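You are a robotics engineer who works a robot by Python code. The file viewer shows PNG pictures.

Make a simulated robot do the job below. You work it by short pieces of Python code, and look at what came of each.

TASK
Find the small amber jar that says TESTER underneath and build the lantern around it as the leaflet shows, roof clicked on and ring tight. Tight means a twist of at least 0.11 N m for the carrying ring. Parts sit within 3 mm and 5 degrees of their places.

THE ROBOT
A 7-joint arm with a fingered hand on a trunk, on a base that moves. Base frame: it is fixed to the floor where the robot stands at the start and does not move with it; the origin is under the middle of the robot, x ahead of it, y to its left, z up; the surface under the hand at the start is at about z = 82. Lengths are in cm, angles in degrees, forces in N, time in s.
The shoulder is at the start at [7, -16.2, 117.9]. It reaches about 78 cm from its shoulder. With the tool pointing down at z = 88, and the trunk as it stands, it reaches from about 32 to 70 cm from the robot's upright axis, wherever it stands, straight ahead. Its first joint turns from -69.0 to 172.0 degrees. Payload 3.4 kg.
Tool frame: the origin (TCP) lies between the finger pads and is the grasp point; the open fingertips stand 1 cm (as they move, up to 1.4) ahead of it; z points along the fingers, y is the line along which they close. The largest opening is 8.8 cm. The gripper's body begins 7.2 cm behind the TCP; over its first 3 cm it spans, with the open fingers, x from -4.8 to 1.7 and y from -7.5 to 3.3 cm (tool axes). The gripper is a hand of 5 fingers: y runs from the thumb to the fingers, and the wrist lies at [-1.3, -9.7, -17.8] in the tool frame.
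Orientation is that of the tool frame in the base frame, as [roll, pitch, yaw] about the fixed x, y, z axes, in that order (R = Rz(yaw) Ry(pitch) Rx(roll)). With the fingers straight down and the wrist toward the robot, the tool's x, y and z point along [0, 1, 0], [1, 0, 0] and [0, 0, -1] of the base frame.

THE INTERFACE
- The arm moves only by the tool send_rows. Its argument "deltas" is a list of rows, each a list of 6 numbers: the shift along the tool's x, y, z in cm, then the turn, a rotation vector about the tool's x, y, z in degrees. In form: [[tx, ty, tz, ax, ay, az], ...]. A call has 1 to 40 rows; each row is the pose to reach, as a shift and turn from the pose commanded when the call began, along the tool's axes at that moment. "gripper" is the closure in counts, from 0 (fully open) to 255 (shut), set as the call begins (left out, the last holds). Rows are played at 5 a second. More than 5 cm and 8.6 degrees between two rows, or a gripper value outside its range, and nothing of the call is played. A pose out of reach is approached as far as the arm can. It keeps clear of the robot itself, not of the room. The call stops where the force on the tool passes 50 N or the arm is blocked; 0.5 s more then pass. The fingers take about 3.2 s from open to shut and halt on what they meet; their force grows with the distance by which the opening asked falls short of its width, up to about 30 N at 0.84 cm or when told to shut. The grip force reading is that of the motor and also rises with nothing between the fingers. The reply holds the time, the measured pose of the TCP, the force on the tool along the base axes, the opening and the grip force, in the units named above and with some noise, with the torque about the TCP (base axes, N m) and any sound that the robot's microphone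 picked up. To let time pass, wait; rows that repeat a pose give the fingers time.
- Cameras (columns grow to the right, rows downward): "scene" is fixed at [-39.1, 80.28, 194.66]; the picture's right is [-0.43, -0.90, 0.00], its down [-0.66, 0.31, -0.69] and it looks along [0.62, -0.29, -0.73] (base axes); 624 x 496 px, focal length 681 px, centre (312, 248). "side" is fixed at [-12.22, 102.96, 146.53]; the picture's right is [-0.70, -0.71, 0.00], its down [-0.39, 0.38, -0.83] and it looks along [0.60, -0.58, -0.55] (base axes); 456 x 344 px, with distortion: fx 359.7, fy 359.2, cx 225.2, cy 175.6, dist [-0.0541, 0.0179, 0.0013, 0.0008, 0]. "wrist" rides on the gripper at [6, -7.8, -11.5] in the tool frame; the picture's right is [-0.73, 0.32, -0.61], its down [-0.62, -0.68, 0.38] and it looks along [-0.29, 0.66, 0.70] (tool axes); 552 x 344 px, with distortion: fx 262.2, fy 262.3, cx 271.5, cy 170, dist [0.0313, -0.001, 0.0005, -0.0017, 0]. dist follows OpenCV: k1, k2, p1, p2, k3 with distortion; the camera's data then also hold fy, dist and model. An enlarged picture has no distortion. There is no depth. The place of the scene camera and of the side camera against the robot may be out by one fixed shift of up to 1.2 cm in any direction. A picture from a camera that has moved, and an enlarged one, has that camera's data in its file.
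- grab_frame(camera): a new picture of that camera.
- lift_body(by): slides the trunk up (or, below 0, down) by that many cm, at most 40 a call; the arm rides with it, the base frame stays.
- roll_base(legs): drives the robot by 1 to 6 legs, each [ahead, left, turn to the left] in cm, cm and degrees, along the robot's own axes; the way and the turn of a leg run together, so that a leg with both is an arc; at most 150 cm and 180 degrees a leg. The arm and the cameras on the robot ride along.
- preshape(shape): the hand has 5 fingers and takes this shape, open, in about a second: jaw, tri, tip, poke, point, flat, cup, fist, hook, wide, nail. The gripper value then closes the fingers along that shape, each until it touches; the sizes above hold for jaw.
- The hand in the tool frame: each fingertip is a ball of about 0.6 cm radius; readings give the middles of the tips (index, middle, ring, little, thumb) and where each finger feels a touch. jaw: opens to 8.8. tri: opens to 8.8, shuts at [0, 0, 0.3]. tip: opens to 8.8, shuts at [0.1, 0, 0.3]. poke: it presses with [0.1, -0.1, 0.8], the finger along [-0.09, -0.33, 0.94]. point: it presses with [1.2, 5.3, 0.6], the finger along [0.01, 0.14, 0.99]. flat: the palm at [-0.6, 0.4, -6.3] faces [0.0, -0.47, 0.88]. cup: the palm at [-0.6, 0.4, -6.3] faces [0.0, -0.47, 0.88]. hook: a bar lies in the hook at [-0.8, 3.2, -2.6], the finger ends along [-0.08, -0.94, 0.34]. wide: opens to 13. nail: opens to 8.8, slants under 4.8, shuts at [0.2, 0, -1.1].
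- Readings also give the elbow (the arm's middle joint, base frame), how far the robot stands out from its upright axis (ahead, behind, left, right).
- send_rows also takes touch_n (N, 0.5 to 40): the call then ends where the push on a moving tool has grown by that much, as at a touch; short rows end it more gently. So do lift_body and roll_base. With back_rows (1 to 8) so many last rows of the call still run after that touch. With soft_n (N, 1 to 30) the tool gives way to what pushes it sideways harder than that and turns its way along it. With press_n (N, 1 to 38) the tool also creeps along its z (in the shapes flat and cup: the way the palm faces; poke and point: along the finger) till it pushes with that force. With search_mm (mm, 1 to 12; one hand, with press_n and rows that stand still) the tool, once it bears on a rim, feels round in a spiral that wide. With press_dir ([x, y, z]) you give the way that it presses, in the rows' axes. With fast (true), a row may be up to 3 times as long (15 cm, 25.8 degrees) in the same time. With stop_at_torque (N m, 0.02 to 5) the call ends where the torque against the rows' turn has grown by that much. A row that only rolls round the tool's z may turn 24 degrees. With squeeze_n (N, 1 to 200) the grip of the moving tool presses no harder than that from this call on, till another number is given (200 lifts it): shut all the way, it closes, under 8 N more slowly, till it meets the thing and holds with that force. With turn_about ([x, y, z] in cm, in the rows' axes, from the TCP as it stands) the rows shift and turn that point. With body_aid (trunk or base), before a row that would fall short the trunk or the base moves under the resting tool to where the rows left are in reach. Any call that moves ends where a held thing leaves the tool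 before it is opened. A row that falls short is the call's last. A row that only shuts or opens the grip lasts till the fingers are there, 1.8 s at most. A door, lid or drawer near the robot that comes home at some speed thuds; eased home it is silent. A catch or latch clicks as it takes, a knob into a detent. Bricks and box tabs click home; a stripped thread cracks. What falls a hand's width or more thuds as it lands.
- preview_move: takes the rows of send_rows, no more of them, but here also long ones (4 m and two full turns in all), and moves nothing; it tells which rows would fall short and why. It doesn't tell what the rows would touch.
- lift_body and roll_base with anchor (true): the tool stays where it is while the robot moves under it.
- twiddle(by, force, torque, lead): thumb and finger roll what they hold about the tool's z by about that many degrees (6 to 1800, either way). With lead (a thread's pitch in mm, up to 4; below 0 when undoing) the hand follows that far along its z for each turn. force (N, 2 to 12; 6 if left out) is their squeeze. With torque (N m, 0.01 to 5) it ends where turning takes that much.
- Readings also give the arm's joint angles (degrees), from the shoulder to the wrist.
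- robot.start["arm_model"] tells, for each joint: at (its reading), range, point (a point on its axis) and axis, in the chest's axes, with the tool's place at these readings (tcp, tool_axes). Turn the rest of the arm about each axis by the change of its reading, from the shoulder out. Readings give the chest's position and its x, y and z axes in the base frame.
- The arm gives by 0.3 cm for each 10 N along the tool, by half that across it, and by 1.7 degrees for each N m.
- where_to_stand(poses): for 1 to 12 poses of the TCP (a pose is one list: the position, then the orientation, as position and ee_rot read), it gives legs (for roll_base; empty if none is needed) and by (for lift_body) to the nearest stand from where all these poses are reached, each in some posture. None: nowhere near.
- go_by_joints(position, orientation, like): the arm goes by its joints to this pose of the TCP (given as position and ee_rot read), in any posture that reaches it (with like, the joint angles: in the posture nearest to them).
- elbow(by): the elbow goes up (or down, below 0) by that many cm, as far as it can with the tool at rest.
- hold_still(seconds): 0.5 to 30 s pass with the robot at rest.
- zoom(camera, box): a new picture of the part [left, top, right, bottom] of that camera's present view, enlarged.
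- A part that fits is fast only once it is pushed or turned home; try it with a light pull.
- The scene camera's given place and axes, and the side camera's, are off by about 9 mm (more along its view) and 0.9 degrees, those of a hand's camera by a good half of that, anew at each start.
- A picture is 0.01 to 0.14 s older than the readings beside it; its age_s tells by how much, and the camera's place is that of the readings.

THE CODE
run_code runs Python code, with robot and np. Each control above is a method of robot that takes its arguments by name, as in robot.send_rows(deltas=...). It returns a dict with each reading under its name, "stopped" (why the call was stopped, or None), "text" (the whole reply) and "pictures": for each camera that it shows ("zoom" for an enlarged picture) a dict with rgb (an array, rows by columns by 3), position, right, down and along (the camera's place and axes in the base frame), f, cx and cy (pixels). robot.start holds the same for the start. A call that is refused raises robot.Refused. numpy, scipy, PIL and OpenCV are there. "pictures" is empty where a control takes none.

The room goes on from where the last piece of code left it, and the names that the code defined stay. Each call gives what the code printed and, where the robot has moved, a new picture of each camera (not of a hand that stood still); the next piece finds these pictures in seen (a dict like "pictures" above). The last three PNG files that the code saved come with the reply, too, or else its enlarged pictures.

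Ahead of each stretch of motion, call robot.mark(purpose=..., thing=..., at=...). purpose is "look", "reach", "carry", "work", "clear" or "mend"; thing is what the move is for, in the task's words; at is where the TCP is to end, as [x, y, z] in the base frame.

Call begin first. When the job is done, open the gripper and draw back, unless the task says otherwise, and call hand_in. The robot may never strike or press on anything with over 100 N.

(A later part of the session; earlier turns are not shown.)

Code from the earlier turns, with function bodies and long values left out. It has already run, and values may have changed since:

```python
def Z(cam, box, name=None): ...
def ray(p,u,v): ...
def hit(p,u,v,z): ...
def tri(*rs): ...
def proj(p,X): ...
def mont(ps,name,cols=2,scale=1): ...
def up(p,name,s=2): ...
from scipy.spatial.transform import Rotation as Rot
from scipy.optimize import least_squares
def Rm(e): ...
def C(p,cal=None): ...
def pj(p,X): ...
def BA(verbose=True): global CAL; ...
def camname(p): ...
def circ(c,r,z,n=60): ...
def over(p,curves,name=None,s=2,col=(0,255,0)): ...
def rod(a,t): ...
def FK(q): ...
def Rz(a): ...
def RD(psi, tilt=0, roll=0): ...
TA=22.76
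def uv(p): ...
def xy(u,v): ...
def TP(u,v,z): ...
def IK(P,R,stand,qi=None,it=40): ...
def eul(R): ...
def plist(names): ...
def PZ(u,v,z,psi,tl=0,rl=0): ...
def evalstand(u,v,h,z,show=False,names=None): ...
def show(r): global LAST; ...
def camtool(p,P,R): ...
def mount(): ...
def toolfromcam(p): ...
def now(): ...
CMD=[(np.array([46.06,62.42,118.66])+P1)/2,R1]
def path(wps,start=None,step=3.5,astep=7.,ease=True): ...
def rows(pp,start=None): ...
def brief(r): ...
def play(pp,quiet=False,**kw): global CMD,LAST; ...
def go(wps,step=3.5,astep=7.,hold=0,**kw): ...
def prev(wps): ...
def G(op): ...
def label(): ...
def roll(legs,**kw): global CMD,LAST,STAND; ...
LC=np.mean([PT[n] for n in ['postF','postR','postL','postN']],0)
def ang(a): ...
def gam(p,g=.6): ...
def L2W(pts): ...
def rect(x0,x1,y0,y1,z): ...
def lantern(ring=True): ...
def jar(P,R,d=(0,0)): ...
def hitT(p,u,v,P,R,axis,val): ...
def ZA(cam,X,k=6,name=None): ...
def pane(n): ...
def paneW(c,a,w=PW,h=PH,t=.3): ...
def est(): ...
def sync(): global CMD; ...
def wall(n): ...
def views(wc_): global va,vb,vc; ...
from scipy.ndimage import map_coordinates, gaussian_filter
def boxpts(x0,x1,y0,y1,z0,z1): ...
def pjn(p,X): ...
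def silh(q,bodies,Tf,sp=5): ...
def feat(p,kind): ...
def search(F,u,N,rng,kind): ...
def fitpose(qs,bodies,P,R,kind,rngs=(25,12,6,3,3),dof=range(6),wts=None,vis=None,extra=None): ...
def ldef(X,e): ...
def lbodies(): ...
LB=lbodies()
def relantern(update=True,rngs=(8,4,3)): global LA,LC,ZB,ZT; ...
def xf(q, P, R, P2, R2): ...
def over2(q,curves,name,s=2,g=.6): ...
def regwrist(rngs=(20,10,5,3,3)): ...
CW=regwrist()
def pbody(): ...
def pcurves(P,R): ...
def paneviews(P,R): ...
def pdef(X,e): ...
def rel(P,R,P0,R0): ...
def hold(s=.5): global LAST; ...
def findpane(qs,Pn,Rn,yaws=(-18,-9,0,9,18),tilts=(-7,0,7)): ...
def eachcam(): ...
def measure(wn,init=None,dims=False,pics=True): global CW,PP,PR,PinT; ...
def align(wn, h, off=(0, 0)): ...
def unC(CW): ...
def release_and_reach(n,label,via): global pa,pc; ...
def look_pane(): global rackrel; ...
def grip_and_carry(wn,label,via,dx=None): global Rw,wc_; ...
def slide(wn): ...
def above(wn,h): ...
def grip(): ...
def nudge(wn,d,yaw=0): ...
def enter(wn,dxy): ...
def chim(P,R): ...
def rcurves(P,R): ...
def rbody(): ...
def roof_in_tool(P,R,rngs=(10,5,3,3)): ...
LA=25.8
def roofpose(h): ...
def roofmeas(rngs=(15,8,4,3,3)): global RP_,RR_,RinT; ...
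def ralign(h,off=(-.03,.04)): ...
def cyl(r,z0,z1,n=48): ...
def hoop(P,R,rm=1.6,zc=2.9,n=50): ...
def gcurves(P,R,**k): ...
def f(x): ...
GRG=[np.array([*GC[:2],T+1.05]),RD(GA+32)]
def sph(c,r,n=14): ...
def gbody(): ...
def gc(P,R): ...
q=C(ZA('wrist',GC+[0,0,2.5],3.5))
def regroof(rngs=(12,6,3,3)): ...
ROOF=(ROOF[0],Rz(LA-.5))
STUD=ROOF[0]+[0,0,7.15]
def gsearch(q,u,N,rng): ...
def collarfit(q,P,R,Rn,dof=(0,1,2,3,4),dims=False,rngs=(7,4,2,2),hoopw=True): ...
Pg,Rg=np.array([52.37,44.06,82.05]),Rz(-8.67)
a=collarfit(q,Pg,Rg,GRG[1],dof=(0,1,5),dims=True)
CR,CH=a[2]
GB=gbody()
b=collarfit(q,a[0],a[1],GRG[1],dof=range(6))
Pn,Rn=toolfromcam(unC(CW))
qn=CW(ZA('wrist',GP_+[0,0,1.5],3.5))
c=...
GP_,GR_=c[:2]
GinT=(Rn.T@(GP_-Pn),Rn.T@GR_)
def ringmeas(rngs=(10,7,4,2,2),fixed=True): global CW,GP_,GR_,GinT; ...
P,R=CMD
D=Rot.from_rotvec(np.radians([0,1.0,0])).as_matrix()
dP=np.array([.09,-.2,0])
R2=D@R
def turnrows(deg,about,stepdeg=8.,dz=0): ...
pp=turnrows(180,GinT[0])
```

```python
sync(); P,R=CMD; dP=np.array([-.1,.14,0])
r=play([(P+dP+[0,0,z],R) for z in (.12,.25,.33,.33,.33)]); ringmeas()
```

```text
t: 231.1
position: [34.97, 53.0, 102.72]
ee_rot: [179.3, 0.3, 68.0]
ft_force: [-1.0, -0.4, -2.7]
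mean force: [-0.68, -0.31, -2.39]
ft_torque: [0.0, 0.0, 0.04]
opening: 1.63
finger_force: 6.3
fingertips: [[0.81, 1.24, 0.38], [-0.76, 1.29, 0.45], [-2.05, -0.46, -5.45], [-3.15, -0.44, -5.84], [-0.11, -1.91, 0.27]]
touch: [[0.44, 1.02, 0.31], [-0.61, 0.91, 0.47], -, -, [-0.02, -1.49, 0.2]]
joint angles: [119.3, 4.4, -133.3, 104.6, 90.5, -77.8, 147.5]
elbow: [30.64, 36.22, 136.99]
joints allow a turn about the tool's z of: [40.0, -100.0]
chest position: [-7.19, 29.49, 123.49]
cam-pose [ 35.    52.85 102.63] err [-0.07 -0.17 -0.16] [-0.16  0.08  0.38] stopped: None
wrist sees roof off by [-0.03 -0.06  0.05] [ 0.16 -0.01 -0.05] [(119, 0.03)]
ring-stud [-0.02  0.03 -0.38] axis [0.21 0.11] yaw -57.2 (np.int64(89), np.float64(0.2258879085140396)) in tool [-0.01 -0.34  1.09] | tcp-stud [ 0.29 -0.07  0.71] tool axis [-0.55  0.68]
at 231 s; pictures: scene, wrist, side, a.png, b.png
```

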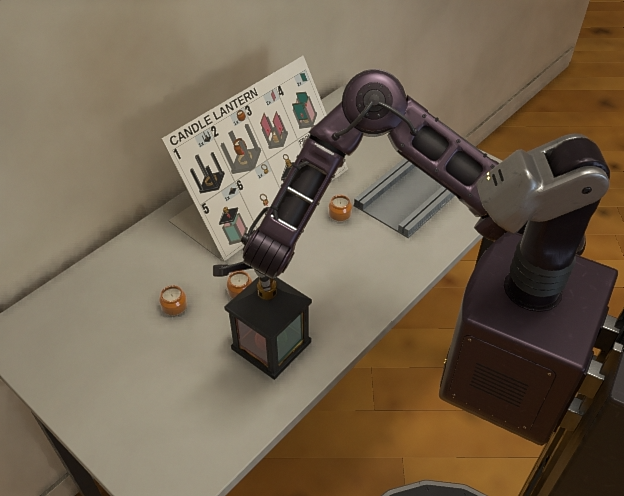

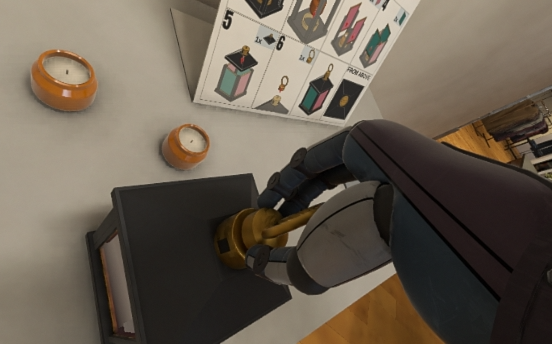

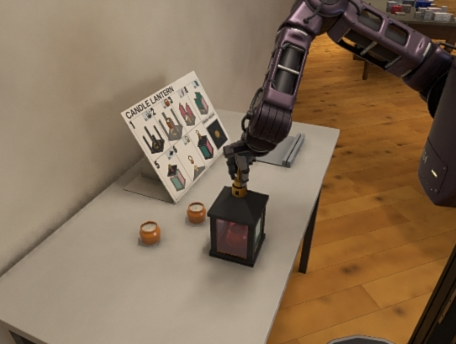

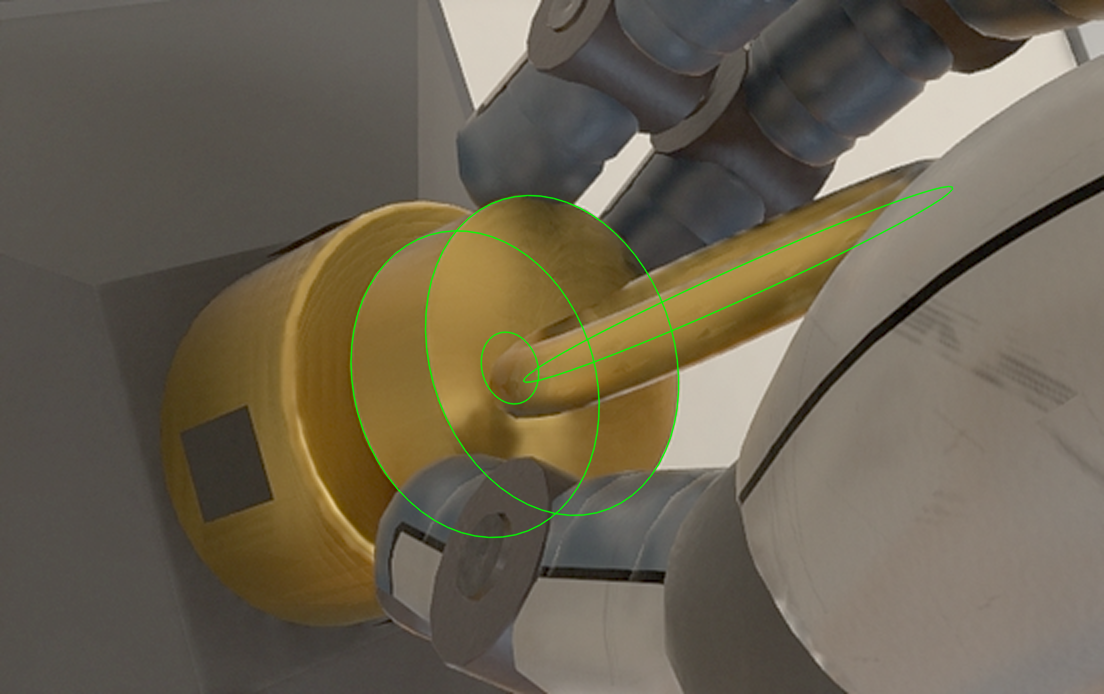

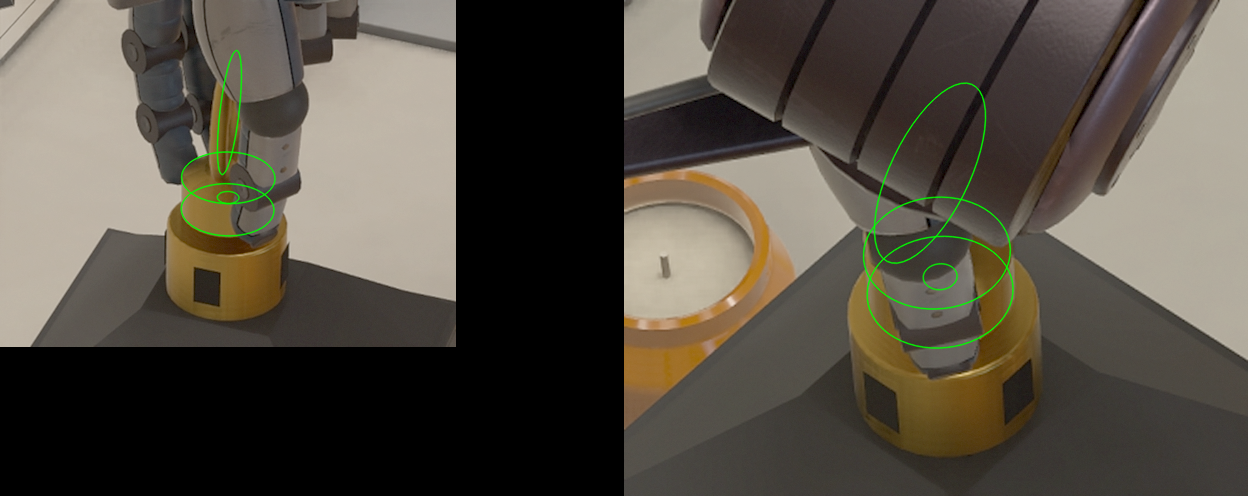

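```python
r=play([tuple(CMD)],gripper=G(5.4),quiet=True); sync()
TH=np.array(r['fingertips'][4]); TH=np.array([0,TH[1],.28]); print(TH)
RSp=RD(TA+35)
def thumb(az,rad=1.6,z=104.75,R=None):
    R=RSp if R is None else R
    return np.array([STUD[0]+rad*np.cos(np.radians(az)),STUD[1]+rad*np.sin(np.radians(az)),z])-R@TH,R
w=[(CMD[0]+[0,0,2.2],CMD[1]),thumb(190,3.2,104.8,RD(TA-5)),thumb(200,1.7)]
r=go(w,step=1.5,astep=7,quiet=True); brief(r)
def ringfix(y0=None):
    global GP_,GR_,CW
    CW=regroof(); P=GP_.copy(); P[:2]=STUD[:2]
    qs=[CW(ZA('wrist',P+[0,0,2],3.5)),C(ZA('side',P+[0,0,1.9],8)),C(ZA('scene',P+[0,0,1.9],10))]
    c=[fitpose(qs,GB[1:],P,Rz(y),'gold',(14,7,3,2),dof=(2,5)) for y in (range(-90,90,20) if y0 is None else (y0-15,y0,y0+15))]
    P,R,info=max(c,key=lambda a:sum(n/(1+e) for n,e in a[2]))
    Pn,Rn=toolfromcam(unC(CW)); P2,_,_,inf2=collarfit(qs[0],np.array([*STUD[:2],P[2]]),R,Rn,dof=(0,1,2),rngs=(8,4,2,2))
    P3,_,_,inf3=collarfit(qs[0],np.array([*STUD[:2],P2[2]]),R,Rn,dof=(2,),rngs=(4,3))
    GP_,GR_=P3,R; t=Pn+Rn@TH-STUD
    print('hoop: z',round(P[2]-STUD[2],3),'yaw',round(eul(R)[2],1),info,'| collar',P2-STUD,round(P3[2]-STUD[2],3),'| thumb r,az,z',round(np.hypot(*t[:2]),2),round(ang(t),1),round(t[2],2))
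    cs=gc(GP_,GR_); over2(qs[0],cs,'a.png'); mont([over2(qs[1],[],None,1),over2(qs[2],cs,None,1)],'b.png')
ringfix()
```

```text
cam-pose [ 34.89  52.86 102.51] err [-0.18 -0.16 -0.28] [-0.15  0.07  0.32] stopped: None
[ 0.   -3.59  0.28]
cam-pose [ 35.01  55.47 105.13] err [-0.04  0.01  0.1 ] [-0.15 -0.15 -0.19] stopped: None
t: 235.6
position: [35.07, 55.36, 105.09]
ee_rot: [-179.9, 0.2, 147.7]
ft_force: [-0.2, 0.9, 0.2]
ft_torque: [0.01, 0.01, -0.01]
opening: 5.54
finger_force: 0.0
fingertips: [[0.78, 3.25, 0.37], [-0.83, 3.41, 0.21], [-2.12, -0.61, -4.62], [-3.09, -0.74, -5.26], [0.02, -3.4, 0.3]]
joint angles: [116.7, 30.7, -124.7, 116.9, 61.4, -47.0, 78.3]
elbow: [36.46, 23.61, 134.35]
joints allow a turn about the tool's z of: [110.0, -20.0]
chest position: [-7.09, 29.45, 123.26]
wrist sees roof off by [-0.28 -0.04  0.15] [ 2.19 -0.74 -0.04] [(103, 0.14)]
hoop: z -0.472 yaw -56.5 [(18, 0.25), (34, 0.16)] | collar [ 0.66  0.09 -1.51] -1.44 | thumb r,az,z 1.42 -174.9 2.84
at 236 s; pictures: scene, wrist, side, a.png, b.png
```

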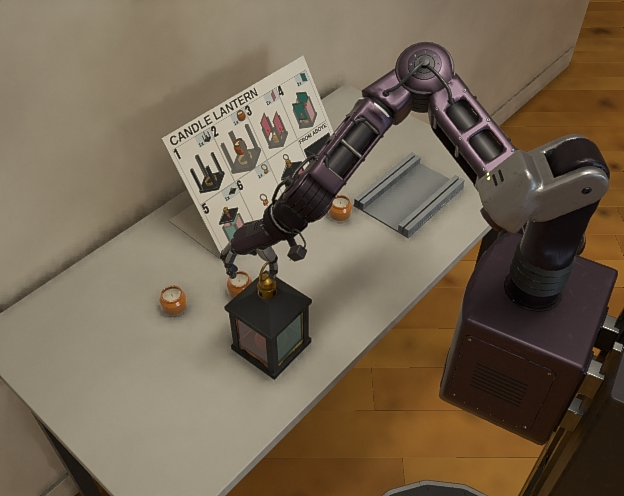

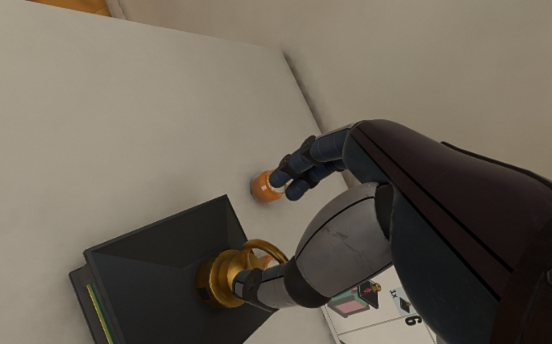

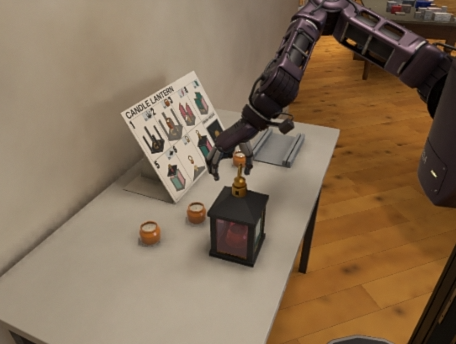

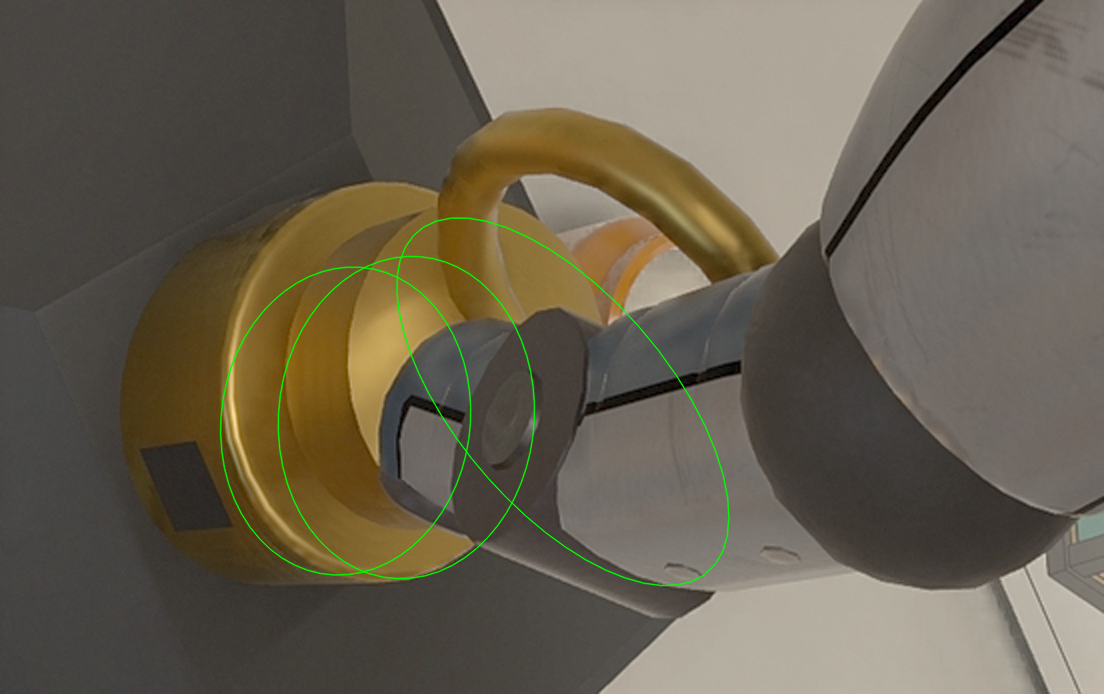

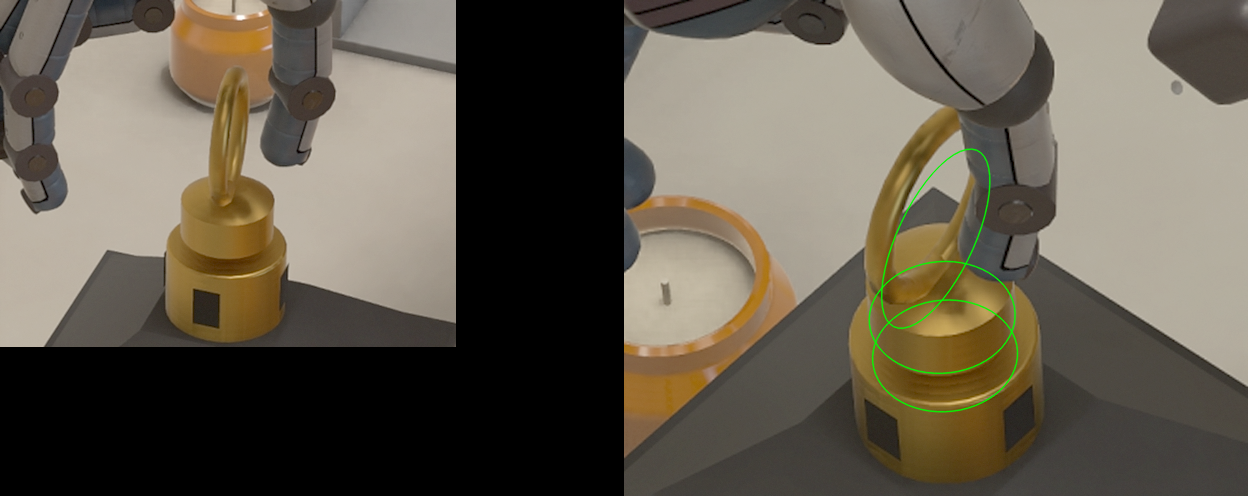

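```python
TH=np.array([0,-3.42,.28])
def gap(name='a.png'):
    out=[];ims=[]
    for cam,k in (('side',12),('scene',16)):
        q=C(ZA(cam,STUD+[0,0,.8],k)); ims.append(q)
        d=q['position']-STUD; a0=np.arctan2(d[1],d[0]); a=a0+np.radians(np.linspace(-45,45,40))
        zs=np.arange(-1.6,1.0,.01); im=gaussian_filter(q['rgb'].astype(float).sum(2),.8)
        prof=np.array([map_coordinates(im,pjn(q,STUD+np.stack([CR*np.cos(a),CR*np.sin(a),0*a+z],1)).T[::-1],order=1) for z in zs])
        g=np.abs(np.gradient(prof,axis=0)).mean(1); pk=[i for i in range(1,len(g)-1) if g[i]>g[i-1] and g[i]>=g[i+1]]
        pk=sorted(sorted(pk,key=lambda i:-g[i])[:5]); print(cam,[(round(float(zs[i]),2),round(float(g[i]),1)) for i in pk])
    mont([over2(q,[],None,1) for q in ims],name)
def hoopyaw():
    P=STUD+[0,0,-.55]; qs=[C(ZA('side',P+[0,0,1.9],8)),C(ZA('scene',P+[0,0,1.9],10))]
    c=[fitpose(qs,GB[1:],P,Rz(y),'gold',(14,7,3,2),dof=(2,5)) for y in range(-90,90,20)]
    P,R,info=max(c,key=lambda a:sum(n/(1+e) for n,e in a[2])); print('hoop z',round(P[2]-STUD[2],3),'yaw',round(eul(R)[2],1),info); return eul(R)[2]
gap('b.png')
AZ=159-360
pp=[thumb(a,1.6) for a in np.linspace(196,AZ,17)[1:]]
r=play(pp,touch_n=3.5); gap(); hoopyaw()
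```

```text
side [(-1.13, 17.2), (-1.06, 23.6), (-0.46, 15.0), (0.64, 13.2), (0.82, 3.3)]
scene [(-1.4, 5.5), (-1.29, 19.7), (-1.22, 19.6), (-0.45, 11.6), (0.64, 22.1)]
t: 240.6
position: [35.04, 56.25, 105.12]
ee_rot: [-179.9, 0.2, 147.5]
ft_force: [-0.2, -1.1, 0.2]
ft_torque: [-0.03, 0.0, 0.02]
opening: 5.59
finger_force: 0.1
fingertips: [[0.78, 3.25, 0.37], [-0.83, 3.41, 0.21], [-2.12, -0.61, -4.62], [-3.09, -0.74, -5.26], [0.22, -3.56, 0.3]]
touch: [-, -, -, -, [0.07, -2.86, 0.25]]
joint angles: [115.6, 29.4, -123.4, 114.8, 62.4, -47.4, 77.4]
elbow: [36.45, 24.84, 134.24]
joints allow a turn about the tool's z of: [110.0, -20.0]
chest position: [-7.12, 29.42, 123.28]
cam-pose [ 34.85  56.28 105.12] err [-0.21 -0.2   0.09] [-0.17 -0.03 -0.19] stopped: None
side [(-1.26, 2.4), (-1.13, 15.2), (-1.06, 20.9), (-0.56, 16.3), (0.55, 11.0)]
scene [(-1.4, 5.3), (-1.29, 16.0), (-1.22, 17.0), (-0.55, 11.2), (0.55, 20.4)]
hoop z -0.644 yaw -41.9 [(22, 0.3), (15, 0.2)]
at 241 s; pictures: scene, wrist, side, b.png, a.png
```

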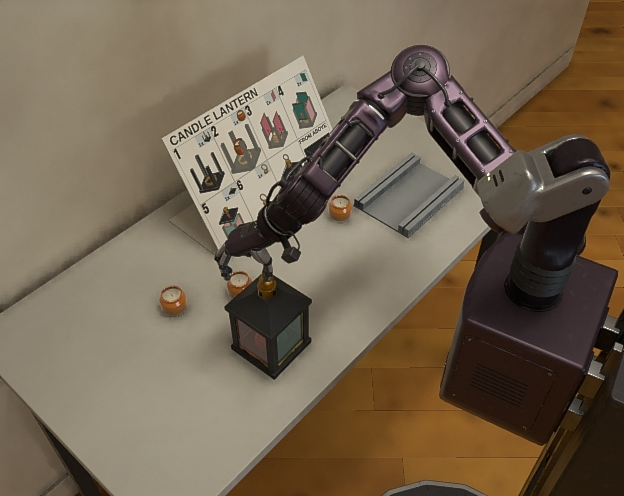

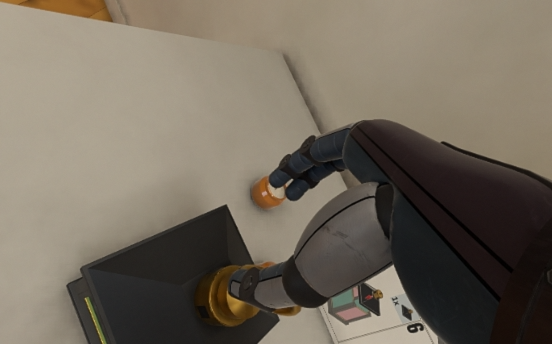

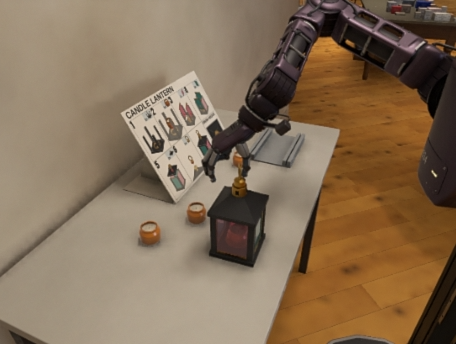

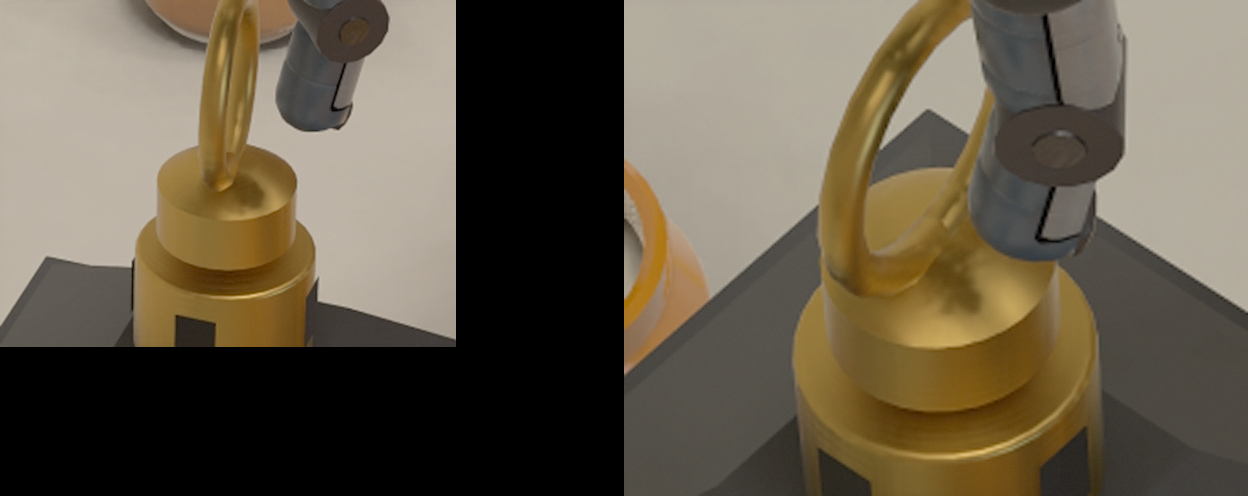

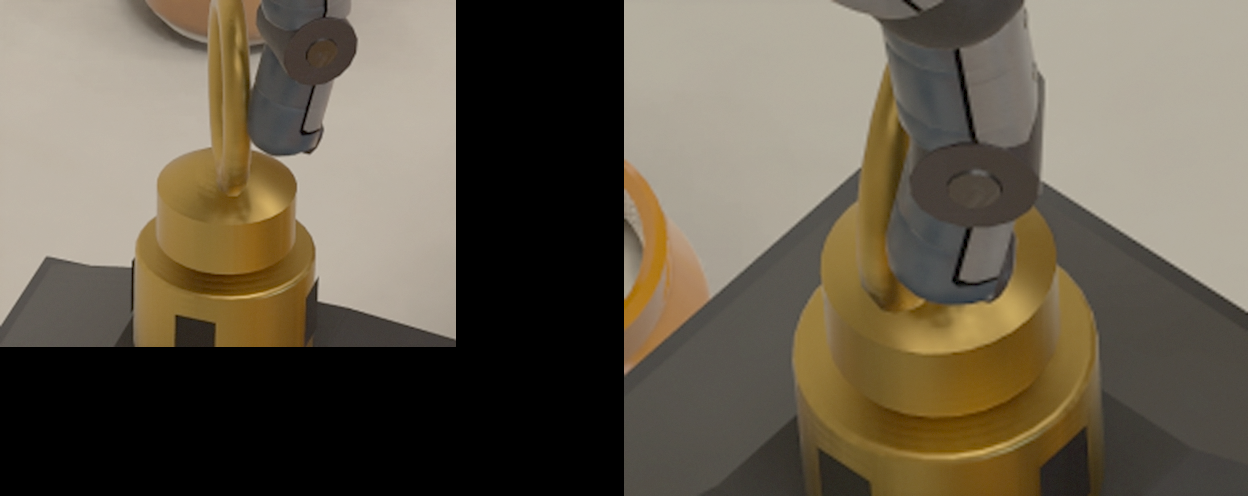

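```python
pp=[thumb(a,1.6,104.75-.25*(AZ-a)/900) for a in np.linspace(AZ,AZ-900,37)[1:]]; AZ-=900
r=play(pp,touch_n=3.5); gap(); HY=hoopyaw()
```

```text
t: 251.4
position: [38.24, 55.55, 104.8]
ee_rot: [-179.9, 0.2, 147.5]
ft_force: [2.8, 1.4, 0.2]
ft_torque: [0.0, -0.02, 0.03]
opening: 5.61
finger_force: 0.1
fingertips: [[0.78, 3.25, 0.37], [-0.83, 3.41, 0.21], [-2.12, -0.61, -4.62], [-3.09, -0.74, -5.26], [-0.29, -3.41, 0.15]]
touch: [-, -, -, -, [0.11, -4.11, -0.1]]
joint angles: [115.6, 32.1, -125.5, 110.9, 64.8, -43.5, 70.7]
elbow: [36.91, 22.95, 133.83]
joints allow a turn about the tool's z of: [110.0, -20.0]
chest position: [-7.05, 29.52, 123.37]
heard: pop
stopped in row 36: the force on the tool changed by as much as was asked; the commanded pose now lies on the row's line, as far along as the tool got
cam-pose [ 38.33  55.59 104.86] err [0.28 0.26 0.08] [-0.19 -0.14 -0.28] stopped: stopped in row 36: the force on the tool changed by as much as was asked; the commanded pose now lies on the row's line, as far along as the tool got
side [(-1.1, 17.7), (-1.03, 12.0), (0.28, 12.1), (0.42, 2.6), (0.94, 2.7)]
scene [(-1.56, 2.8), (-1.48, 5.0), (-1.3, 18.1), (-1.22, 9.6), (0.24, 11.5)]
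hoop z -0.785 yaw -42.0 [(10, 0.66), (25, 0.65)]
at 251 s; pictures: scene, wrist, side, a.png
```

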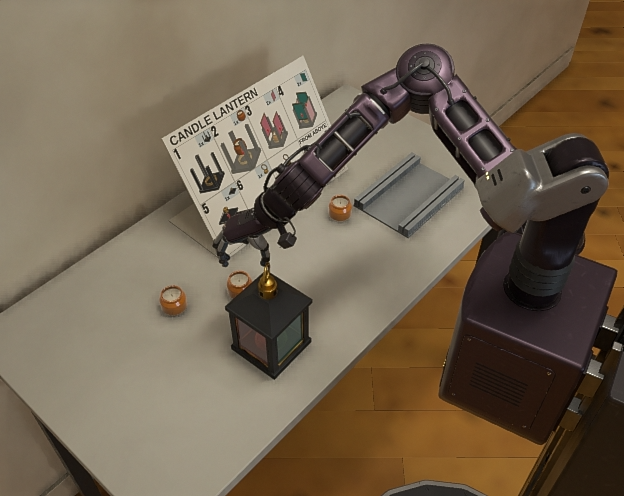

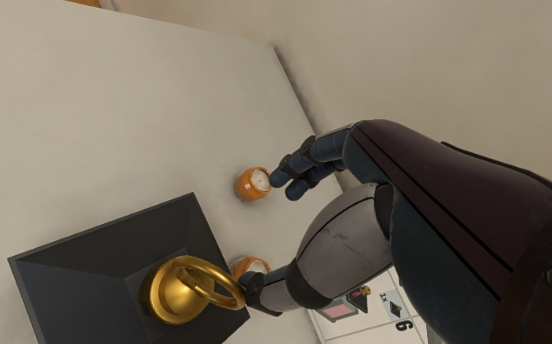

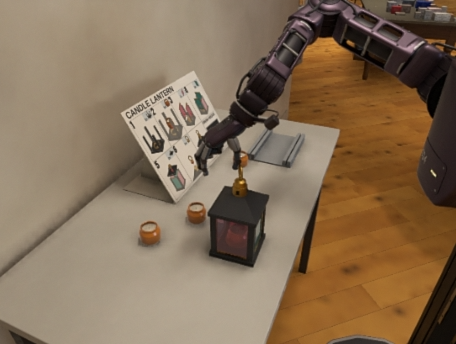

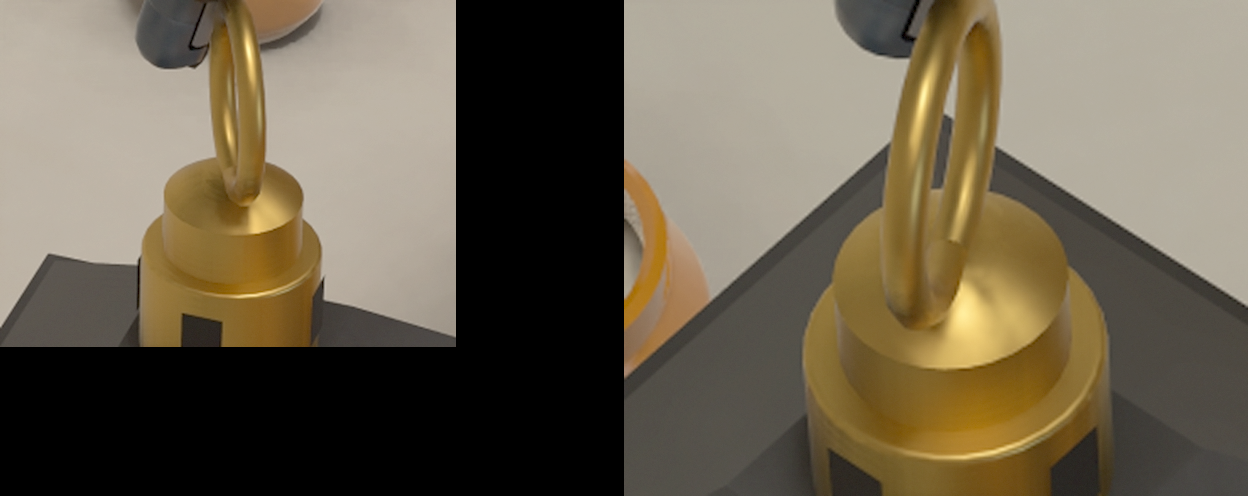

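```python
def roofcheck(pics=True):
    P,R=ROOF; qs=[C(ZA('side',P,4.6)),C(ZA('scene',P,5))]
    P2,R2,info=fitpose(qs,rbody(),P,R,'dark',(12,8,4,3,3)); print('roof',*rel(P2,R2,LC,Rz(LA)),info,'(seated was [-0.04 0.08 -0.64] [-0.3 -0.18 -0.46])')
    fx=[C(ZA('side',[*LC[:2],86],5)),C(ZA('scene',[*LC[:2],85],5.5))]
    Pb,Rb,info=fitpose(fx,LB[:1],LC.copy(),Rz(LA),'dark',(6,3,2),dof=(0,1,2,5)); print('base',*rel(Pb,Rb,LC,Rz(LA)),info)
    if pics: over2(C(ZA('side',[*LC[:2],94],3)),[],'a.png'); over2(C(ZA('scene',[*LC[:2],93],3.6)),[],'b.png')
    return P2,R2
roofcheck(); CW=regroof()
```

```text
roof [-0.1   0.01 -0.63] [-0.27 -0.51 -0.16] [(107, 0.09), (171, 0.13)] (seated was [-0.04 0.08 -0.64] [-0.3 -0.18 -0.46])
base [-0.01  0.02  0.05] [ 0.    0.   -0.12] [(90, 0.06), (131, 0.07)]
wrist sees roof off by [-0.08 -0.1  -0.03] [-0.12 -0.79  0.23] [(132, 0.03)]
at 251 s; pictures: a.png, b.png
```

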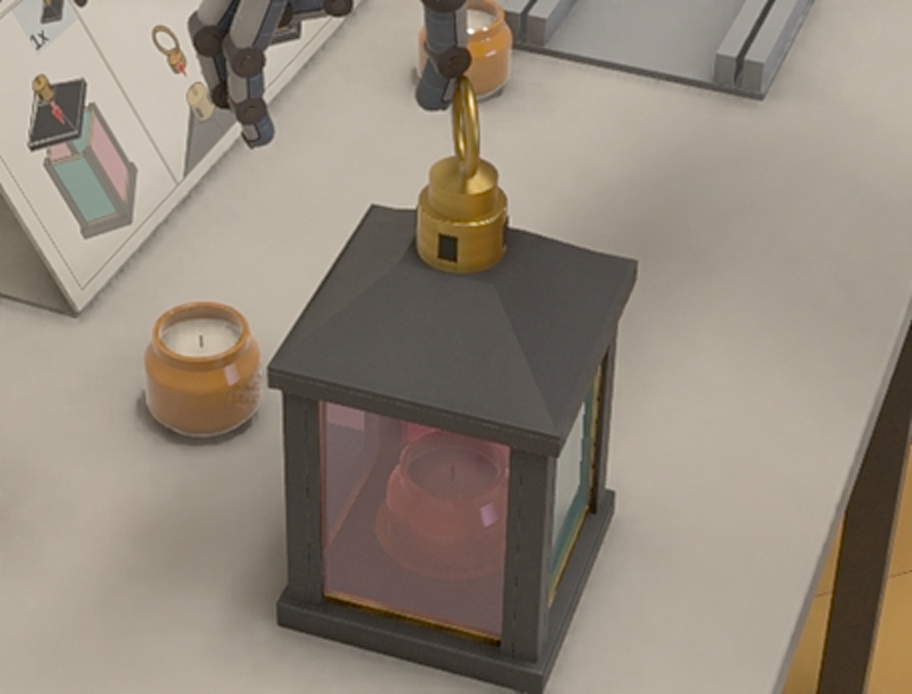

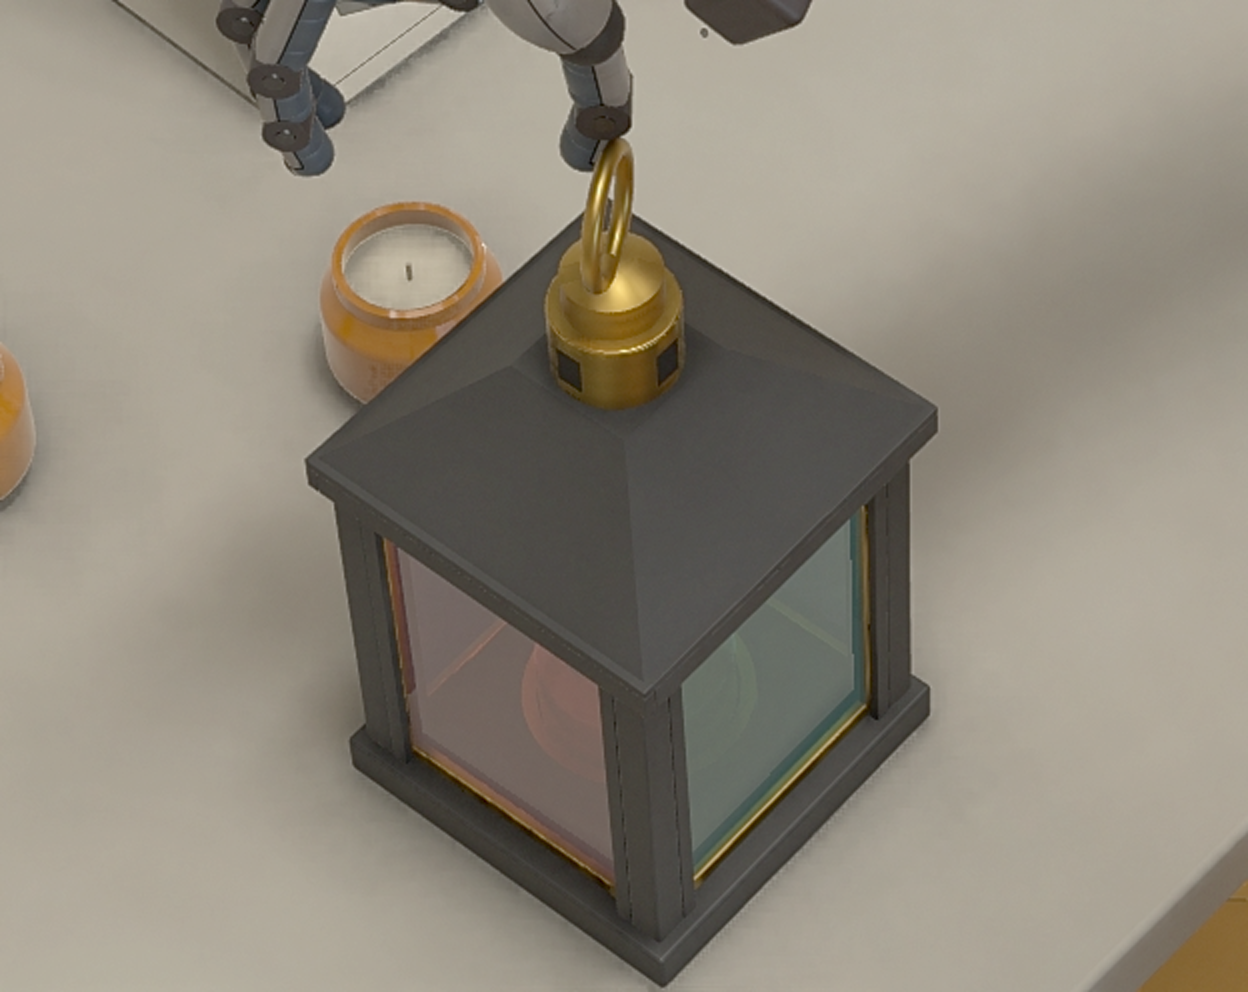

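```python
sync(); RG=RD(110); PGr=STUD+[0,0,.3]-RG@[0,-.15,0]
robot.mark(purpose='mend',thing='roof that popped loose, gripped by the carrying ring',at=[*map(float,PGr)])
w=[thumb(12,2.6,104.9),thumb(-30,3.7,105.4,RD(TA+60)),(PGr+[0,0,2.8],RG)]
r=go(w,step=1.5,astep=7,quiet=True); brief(r)
ROOF0=ROOF
P2,R2=roofcheck(False); ROOF=(P2,Rz(eul(R2)[2])); STUD=ROOF[0]+[0,0,7.15]
CW=regroof(); Pn,Rn=toolfromcam(unC(CW)); print('stud in tool',Rn.T@(STUD-Pn))
GP_,GR_=STUD+[0,0,-.78],Rz(-36); GinT=(Rn.T@(GP_-Pn),Rn.T@GR_); ringmeas()
```

```text
cam-pose [ 34.39  53.05 105.12] err [-0.29 -0.1   0.16] [0.48 0.02 0.37] stopped: None
t: 254.0
position: [34.44, 53.08, 105.11]
ee_rot: [179.6, 0.2, -159.5]
ft_force: [0.8, -0.1, -0.2]
ft_torque: [0.01, 0.03, 0.02]
opening: 5.49
finger_force: 0.0
fingertips: [[0.78, 3.25, 0.37], [-0.83, 3.41, 0.21], [-2.12, -0.61, -4.62], [-3.09, -0.74, -5.26], [-0.03, -3.41, 0.14]]
joint angles: [105.1, 42.1, -112.2, 105.1, 112.2, -40.4, -23.5]
elbow: [38.35, 18.78, 128.97]
joints allow a turn about the tool's z of: [10.0, -70.0]
chest position: [-7.03, 29.38, 123.4]
roof [-0.08  0.05 -0.54] [-0.29 -0.1  -0.06] [(110, 0.12), (157, 0.16)] (seated was [-0.04 0.08 -0.64] [-0.3 -0.18 -0.46])
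base [-0.01  0.02  0.05] [ 0.    0.   -0.12] [(90, 0.05), (131, 0.07)]
wrist sees roof off by [ 0.07 -0.29  0.32] [2.93 3.42 1.74] [(95, 0.18)]
stud in tool [-0.69 -0.82  2.86]
wrist sees roof off by [ 0.07 -0.29  0.32] [2.93 3.44 1.75] [(95, 0.17)]
ring-stud [-0.12 -0.01 -0.77] axis [-0.45 -0.56] yaw -33.1 (np.int64(34), np.float64(0.9613906732736814)) in tool [-0.52 -0.77  3.62] | tcp-stud [-1.13  0.59  2.77] tool axis [-4.34  0.73]
at 254 s; pictures: scene, wrist, side, a.png, b.png
```

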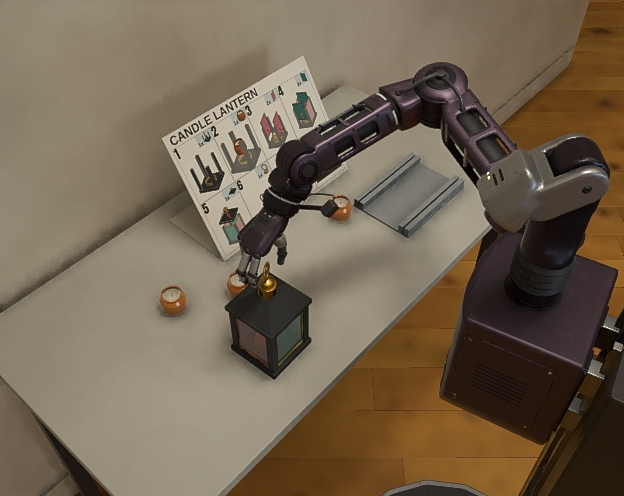

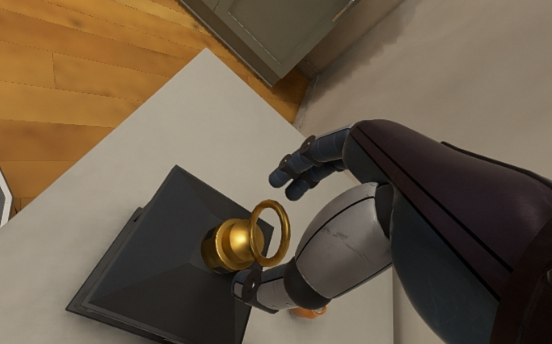

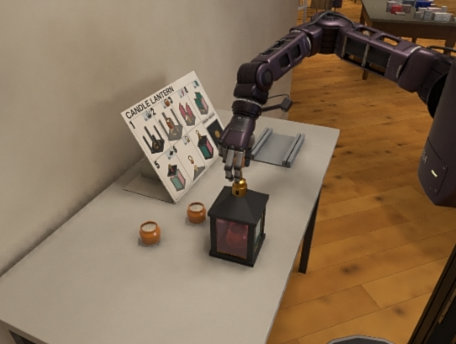

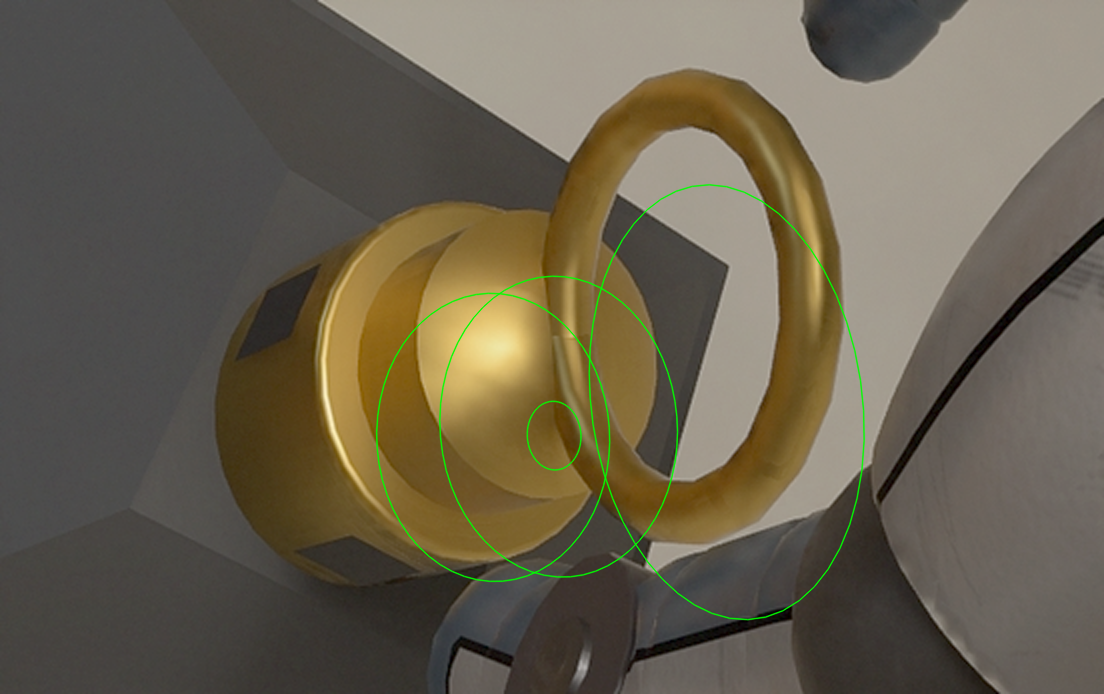

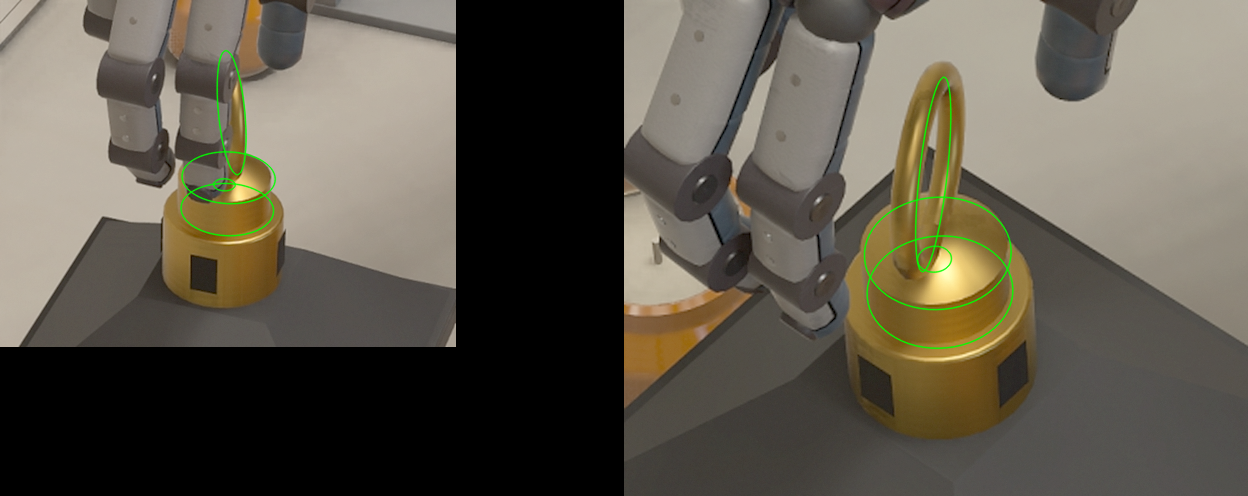

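```python
def collar_in_tool(P,R,dof=range(6),rngs=(12,8,4,2,2)):
    global GinT
    Pn,Rn=now(); qn=C(ZA('wrist',P+[0,0,1.6],3.5))
    P,R,_,info=collarfit(qn,P,R,Rn,dof=dof,rngs=rngs); GinT=(Rn.T@(P-Pn),Rn.T@R)
    print('collar in tool',GinT[0],'vs stud',P-STUD,'yaw',round(eul(R)[2],1),'axis',np.degrees(R[:2,2]),info); over2(qn,gc(P,R),'a.png'); return P,R
collar_in_tool(STUD+[0,0,-.78],Rz(-35),dof=(0,1,5))
d=GinT[0]; sync(); Pn,Rn=now()
tg=Pn+Rn@d-RG@[0,-.15,1.15]
r=go([(np.array([*tg[:2],CMD[0][2]-1.2]),RG),(tg,RG)],step=.7,touch_n=3,quiet=True)
collar_in_tool(STUD+[0,0,-.78],Rz(-35),dof=(0,1,5))
mont([over2(C(ZA('side',STUD+[0,0,.6],8)),[],None,1),over2(C(ZA('scene',STUD+[0,0,.6],10)),[],None,1)],'b.png')
```

```text
collar in tool [-0.21 -0.21  3.94] vs stud [-0.05 -0.01 -0.78] yaw -36.8 axis [0. 0.] (np.int64(88), np.float64(0.6211160544712518))
cam-pose [ 34.64  53.19 102.17] err [ 0.03  0.09 -0.16] [-0.38 -0.07 -0.1 ] stopped: None
collar in tool [-0.02 -0.25  0.99] vs stud [ 0.03 -0.   -0.78] yaw -36.6 axis [0. 0.] (np.int64(90), np.float64(0.27750207100954566))
at 256 s; pictures: scene, wrist, side, a.png, b.png
```

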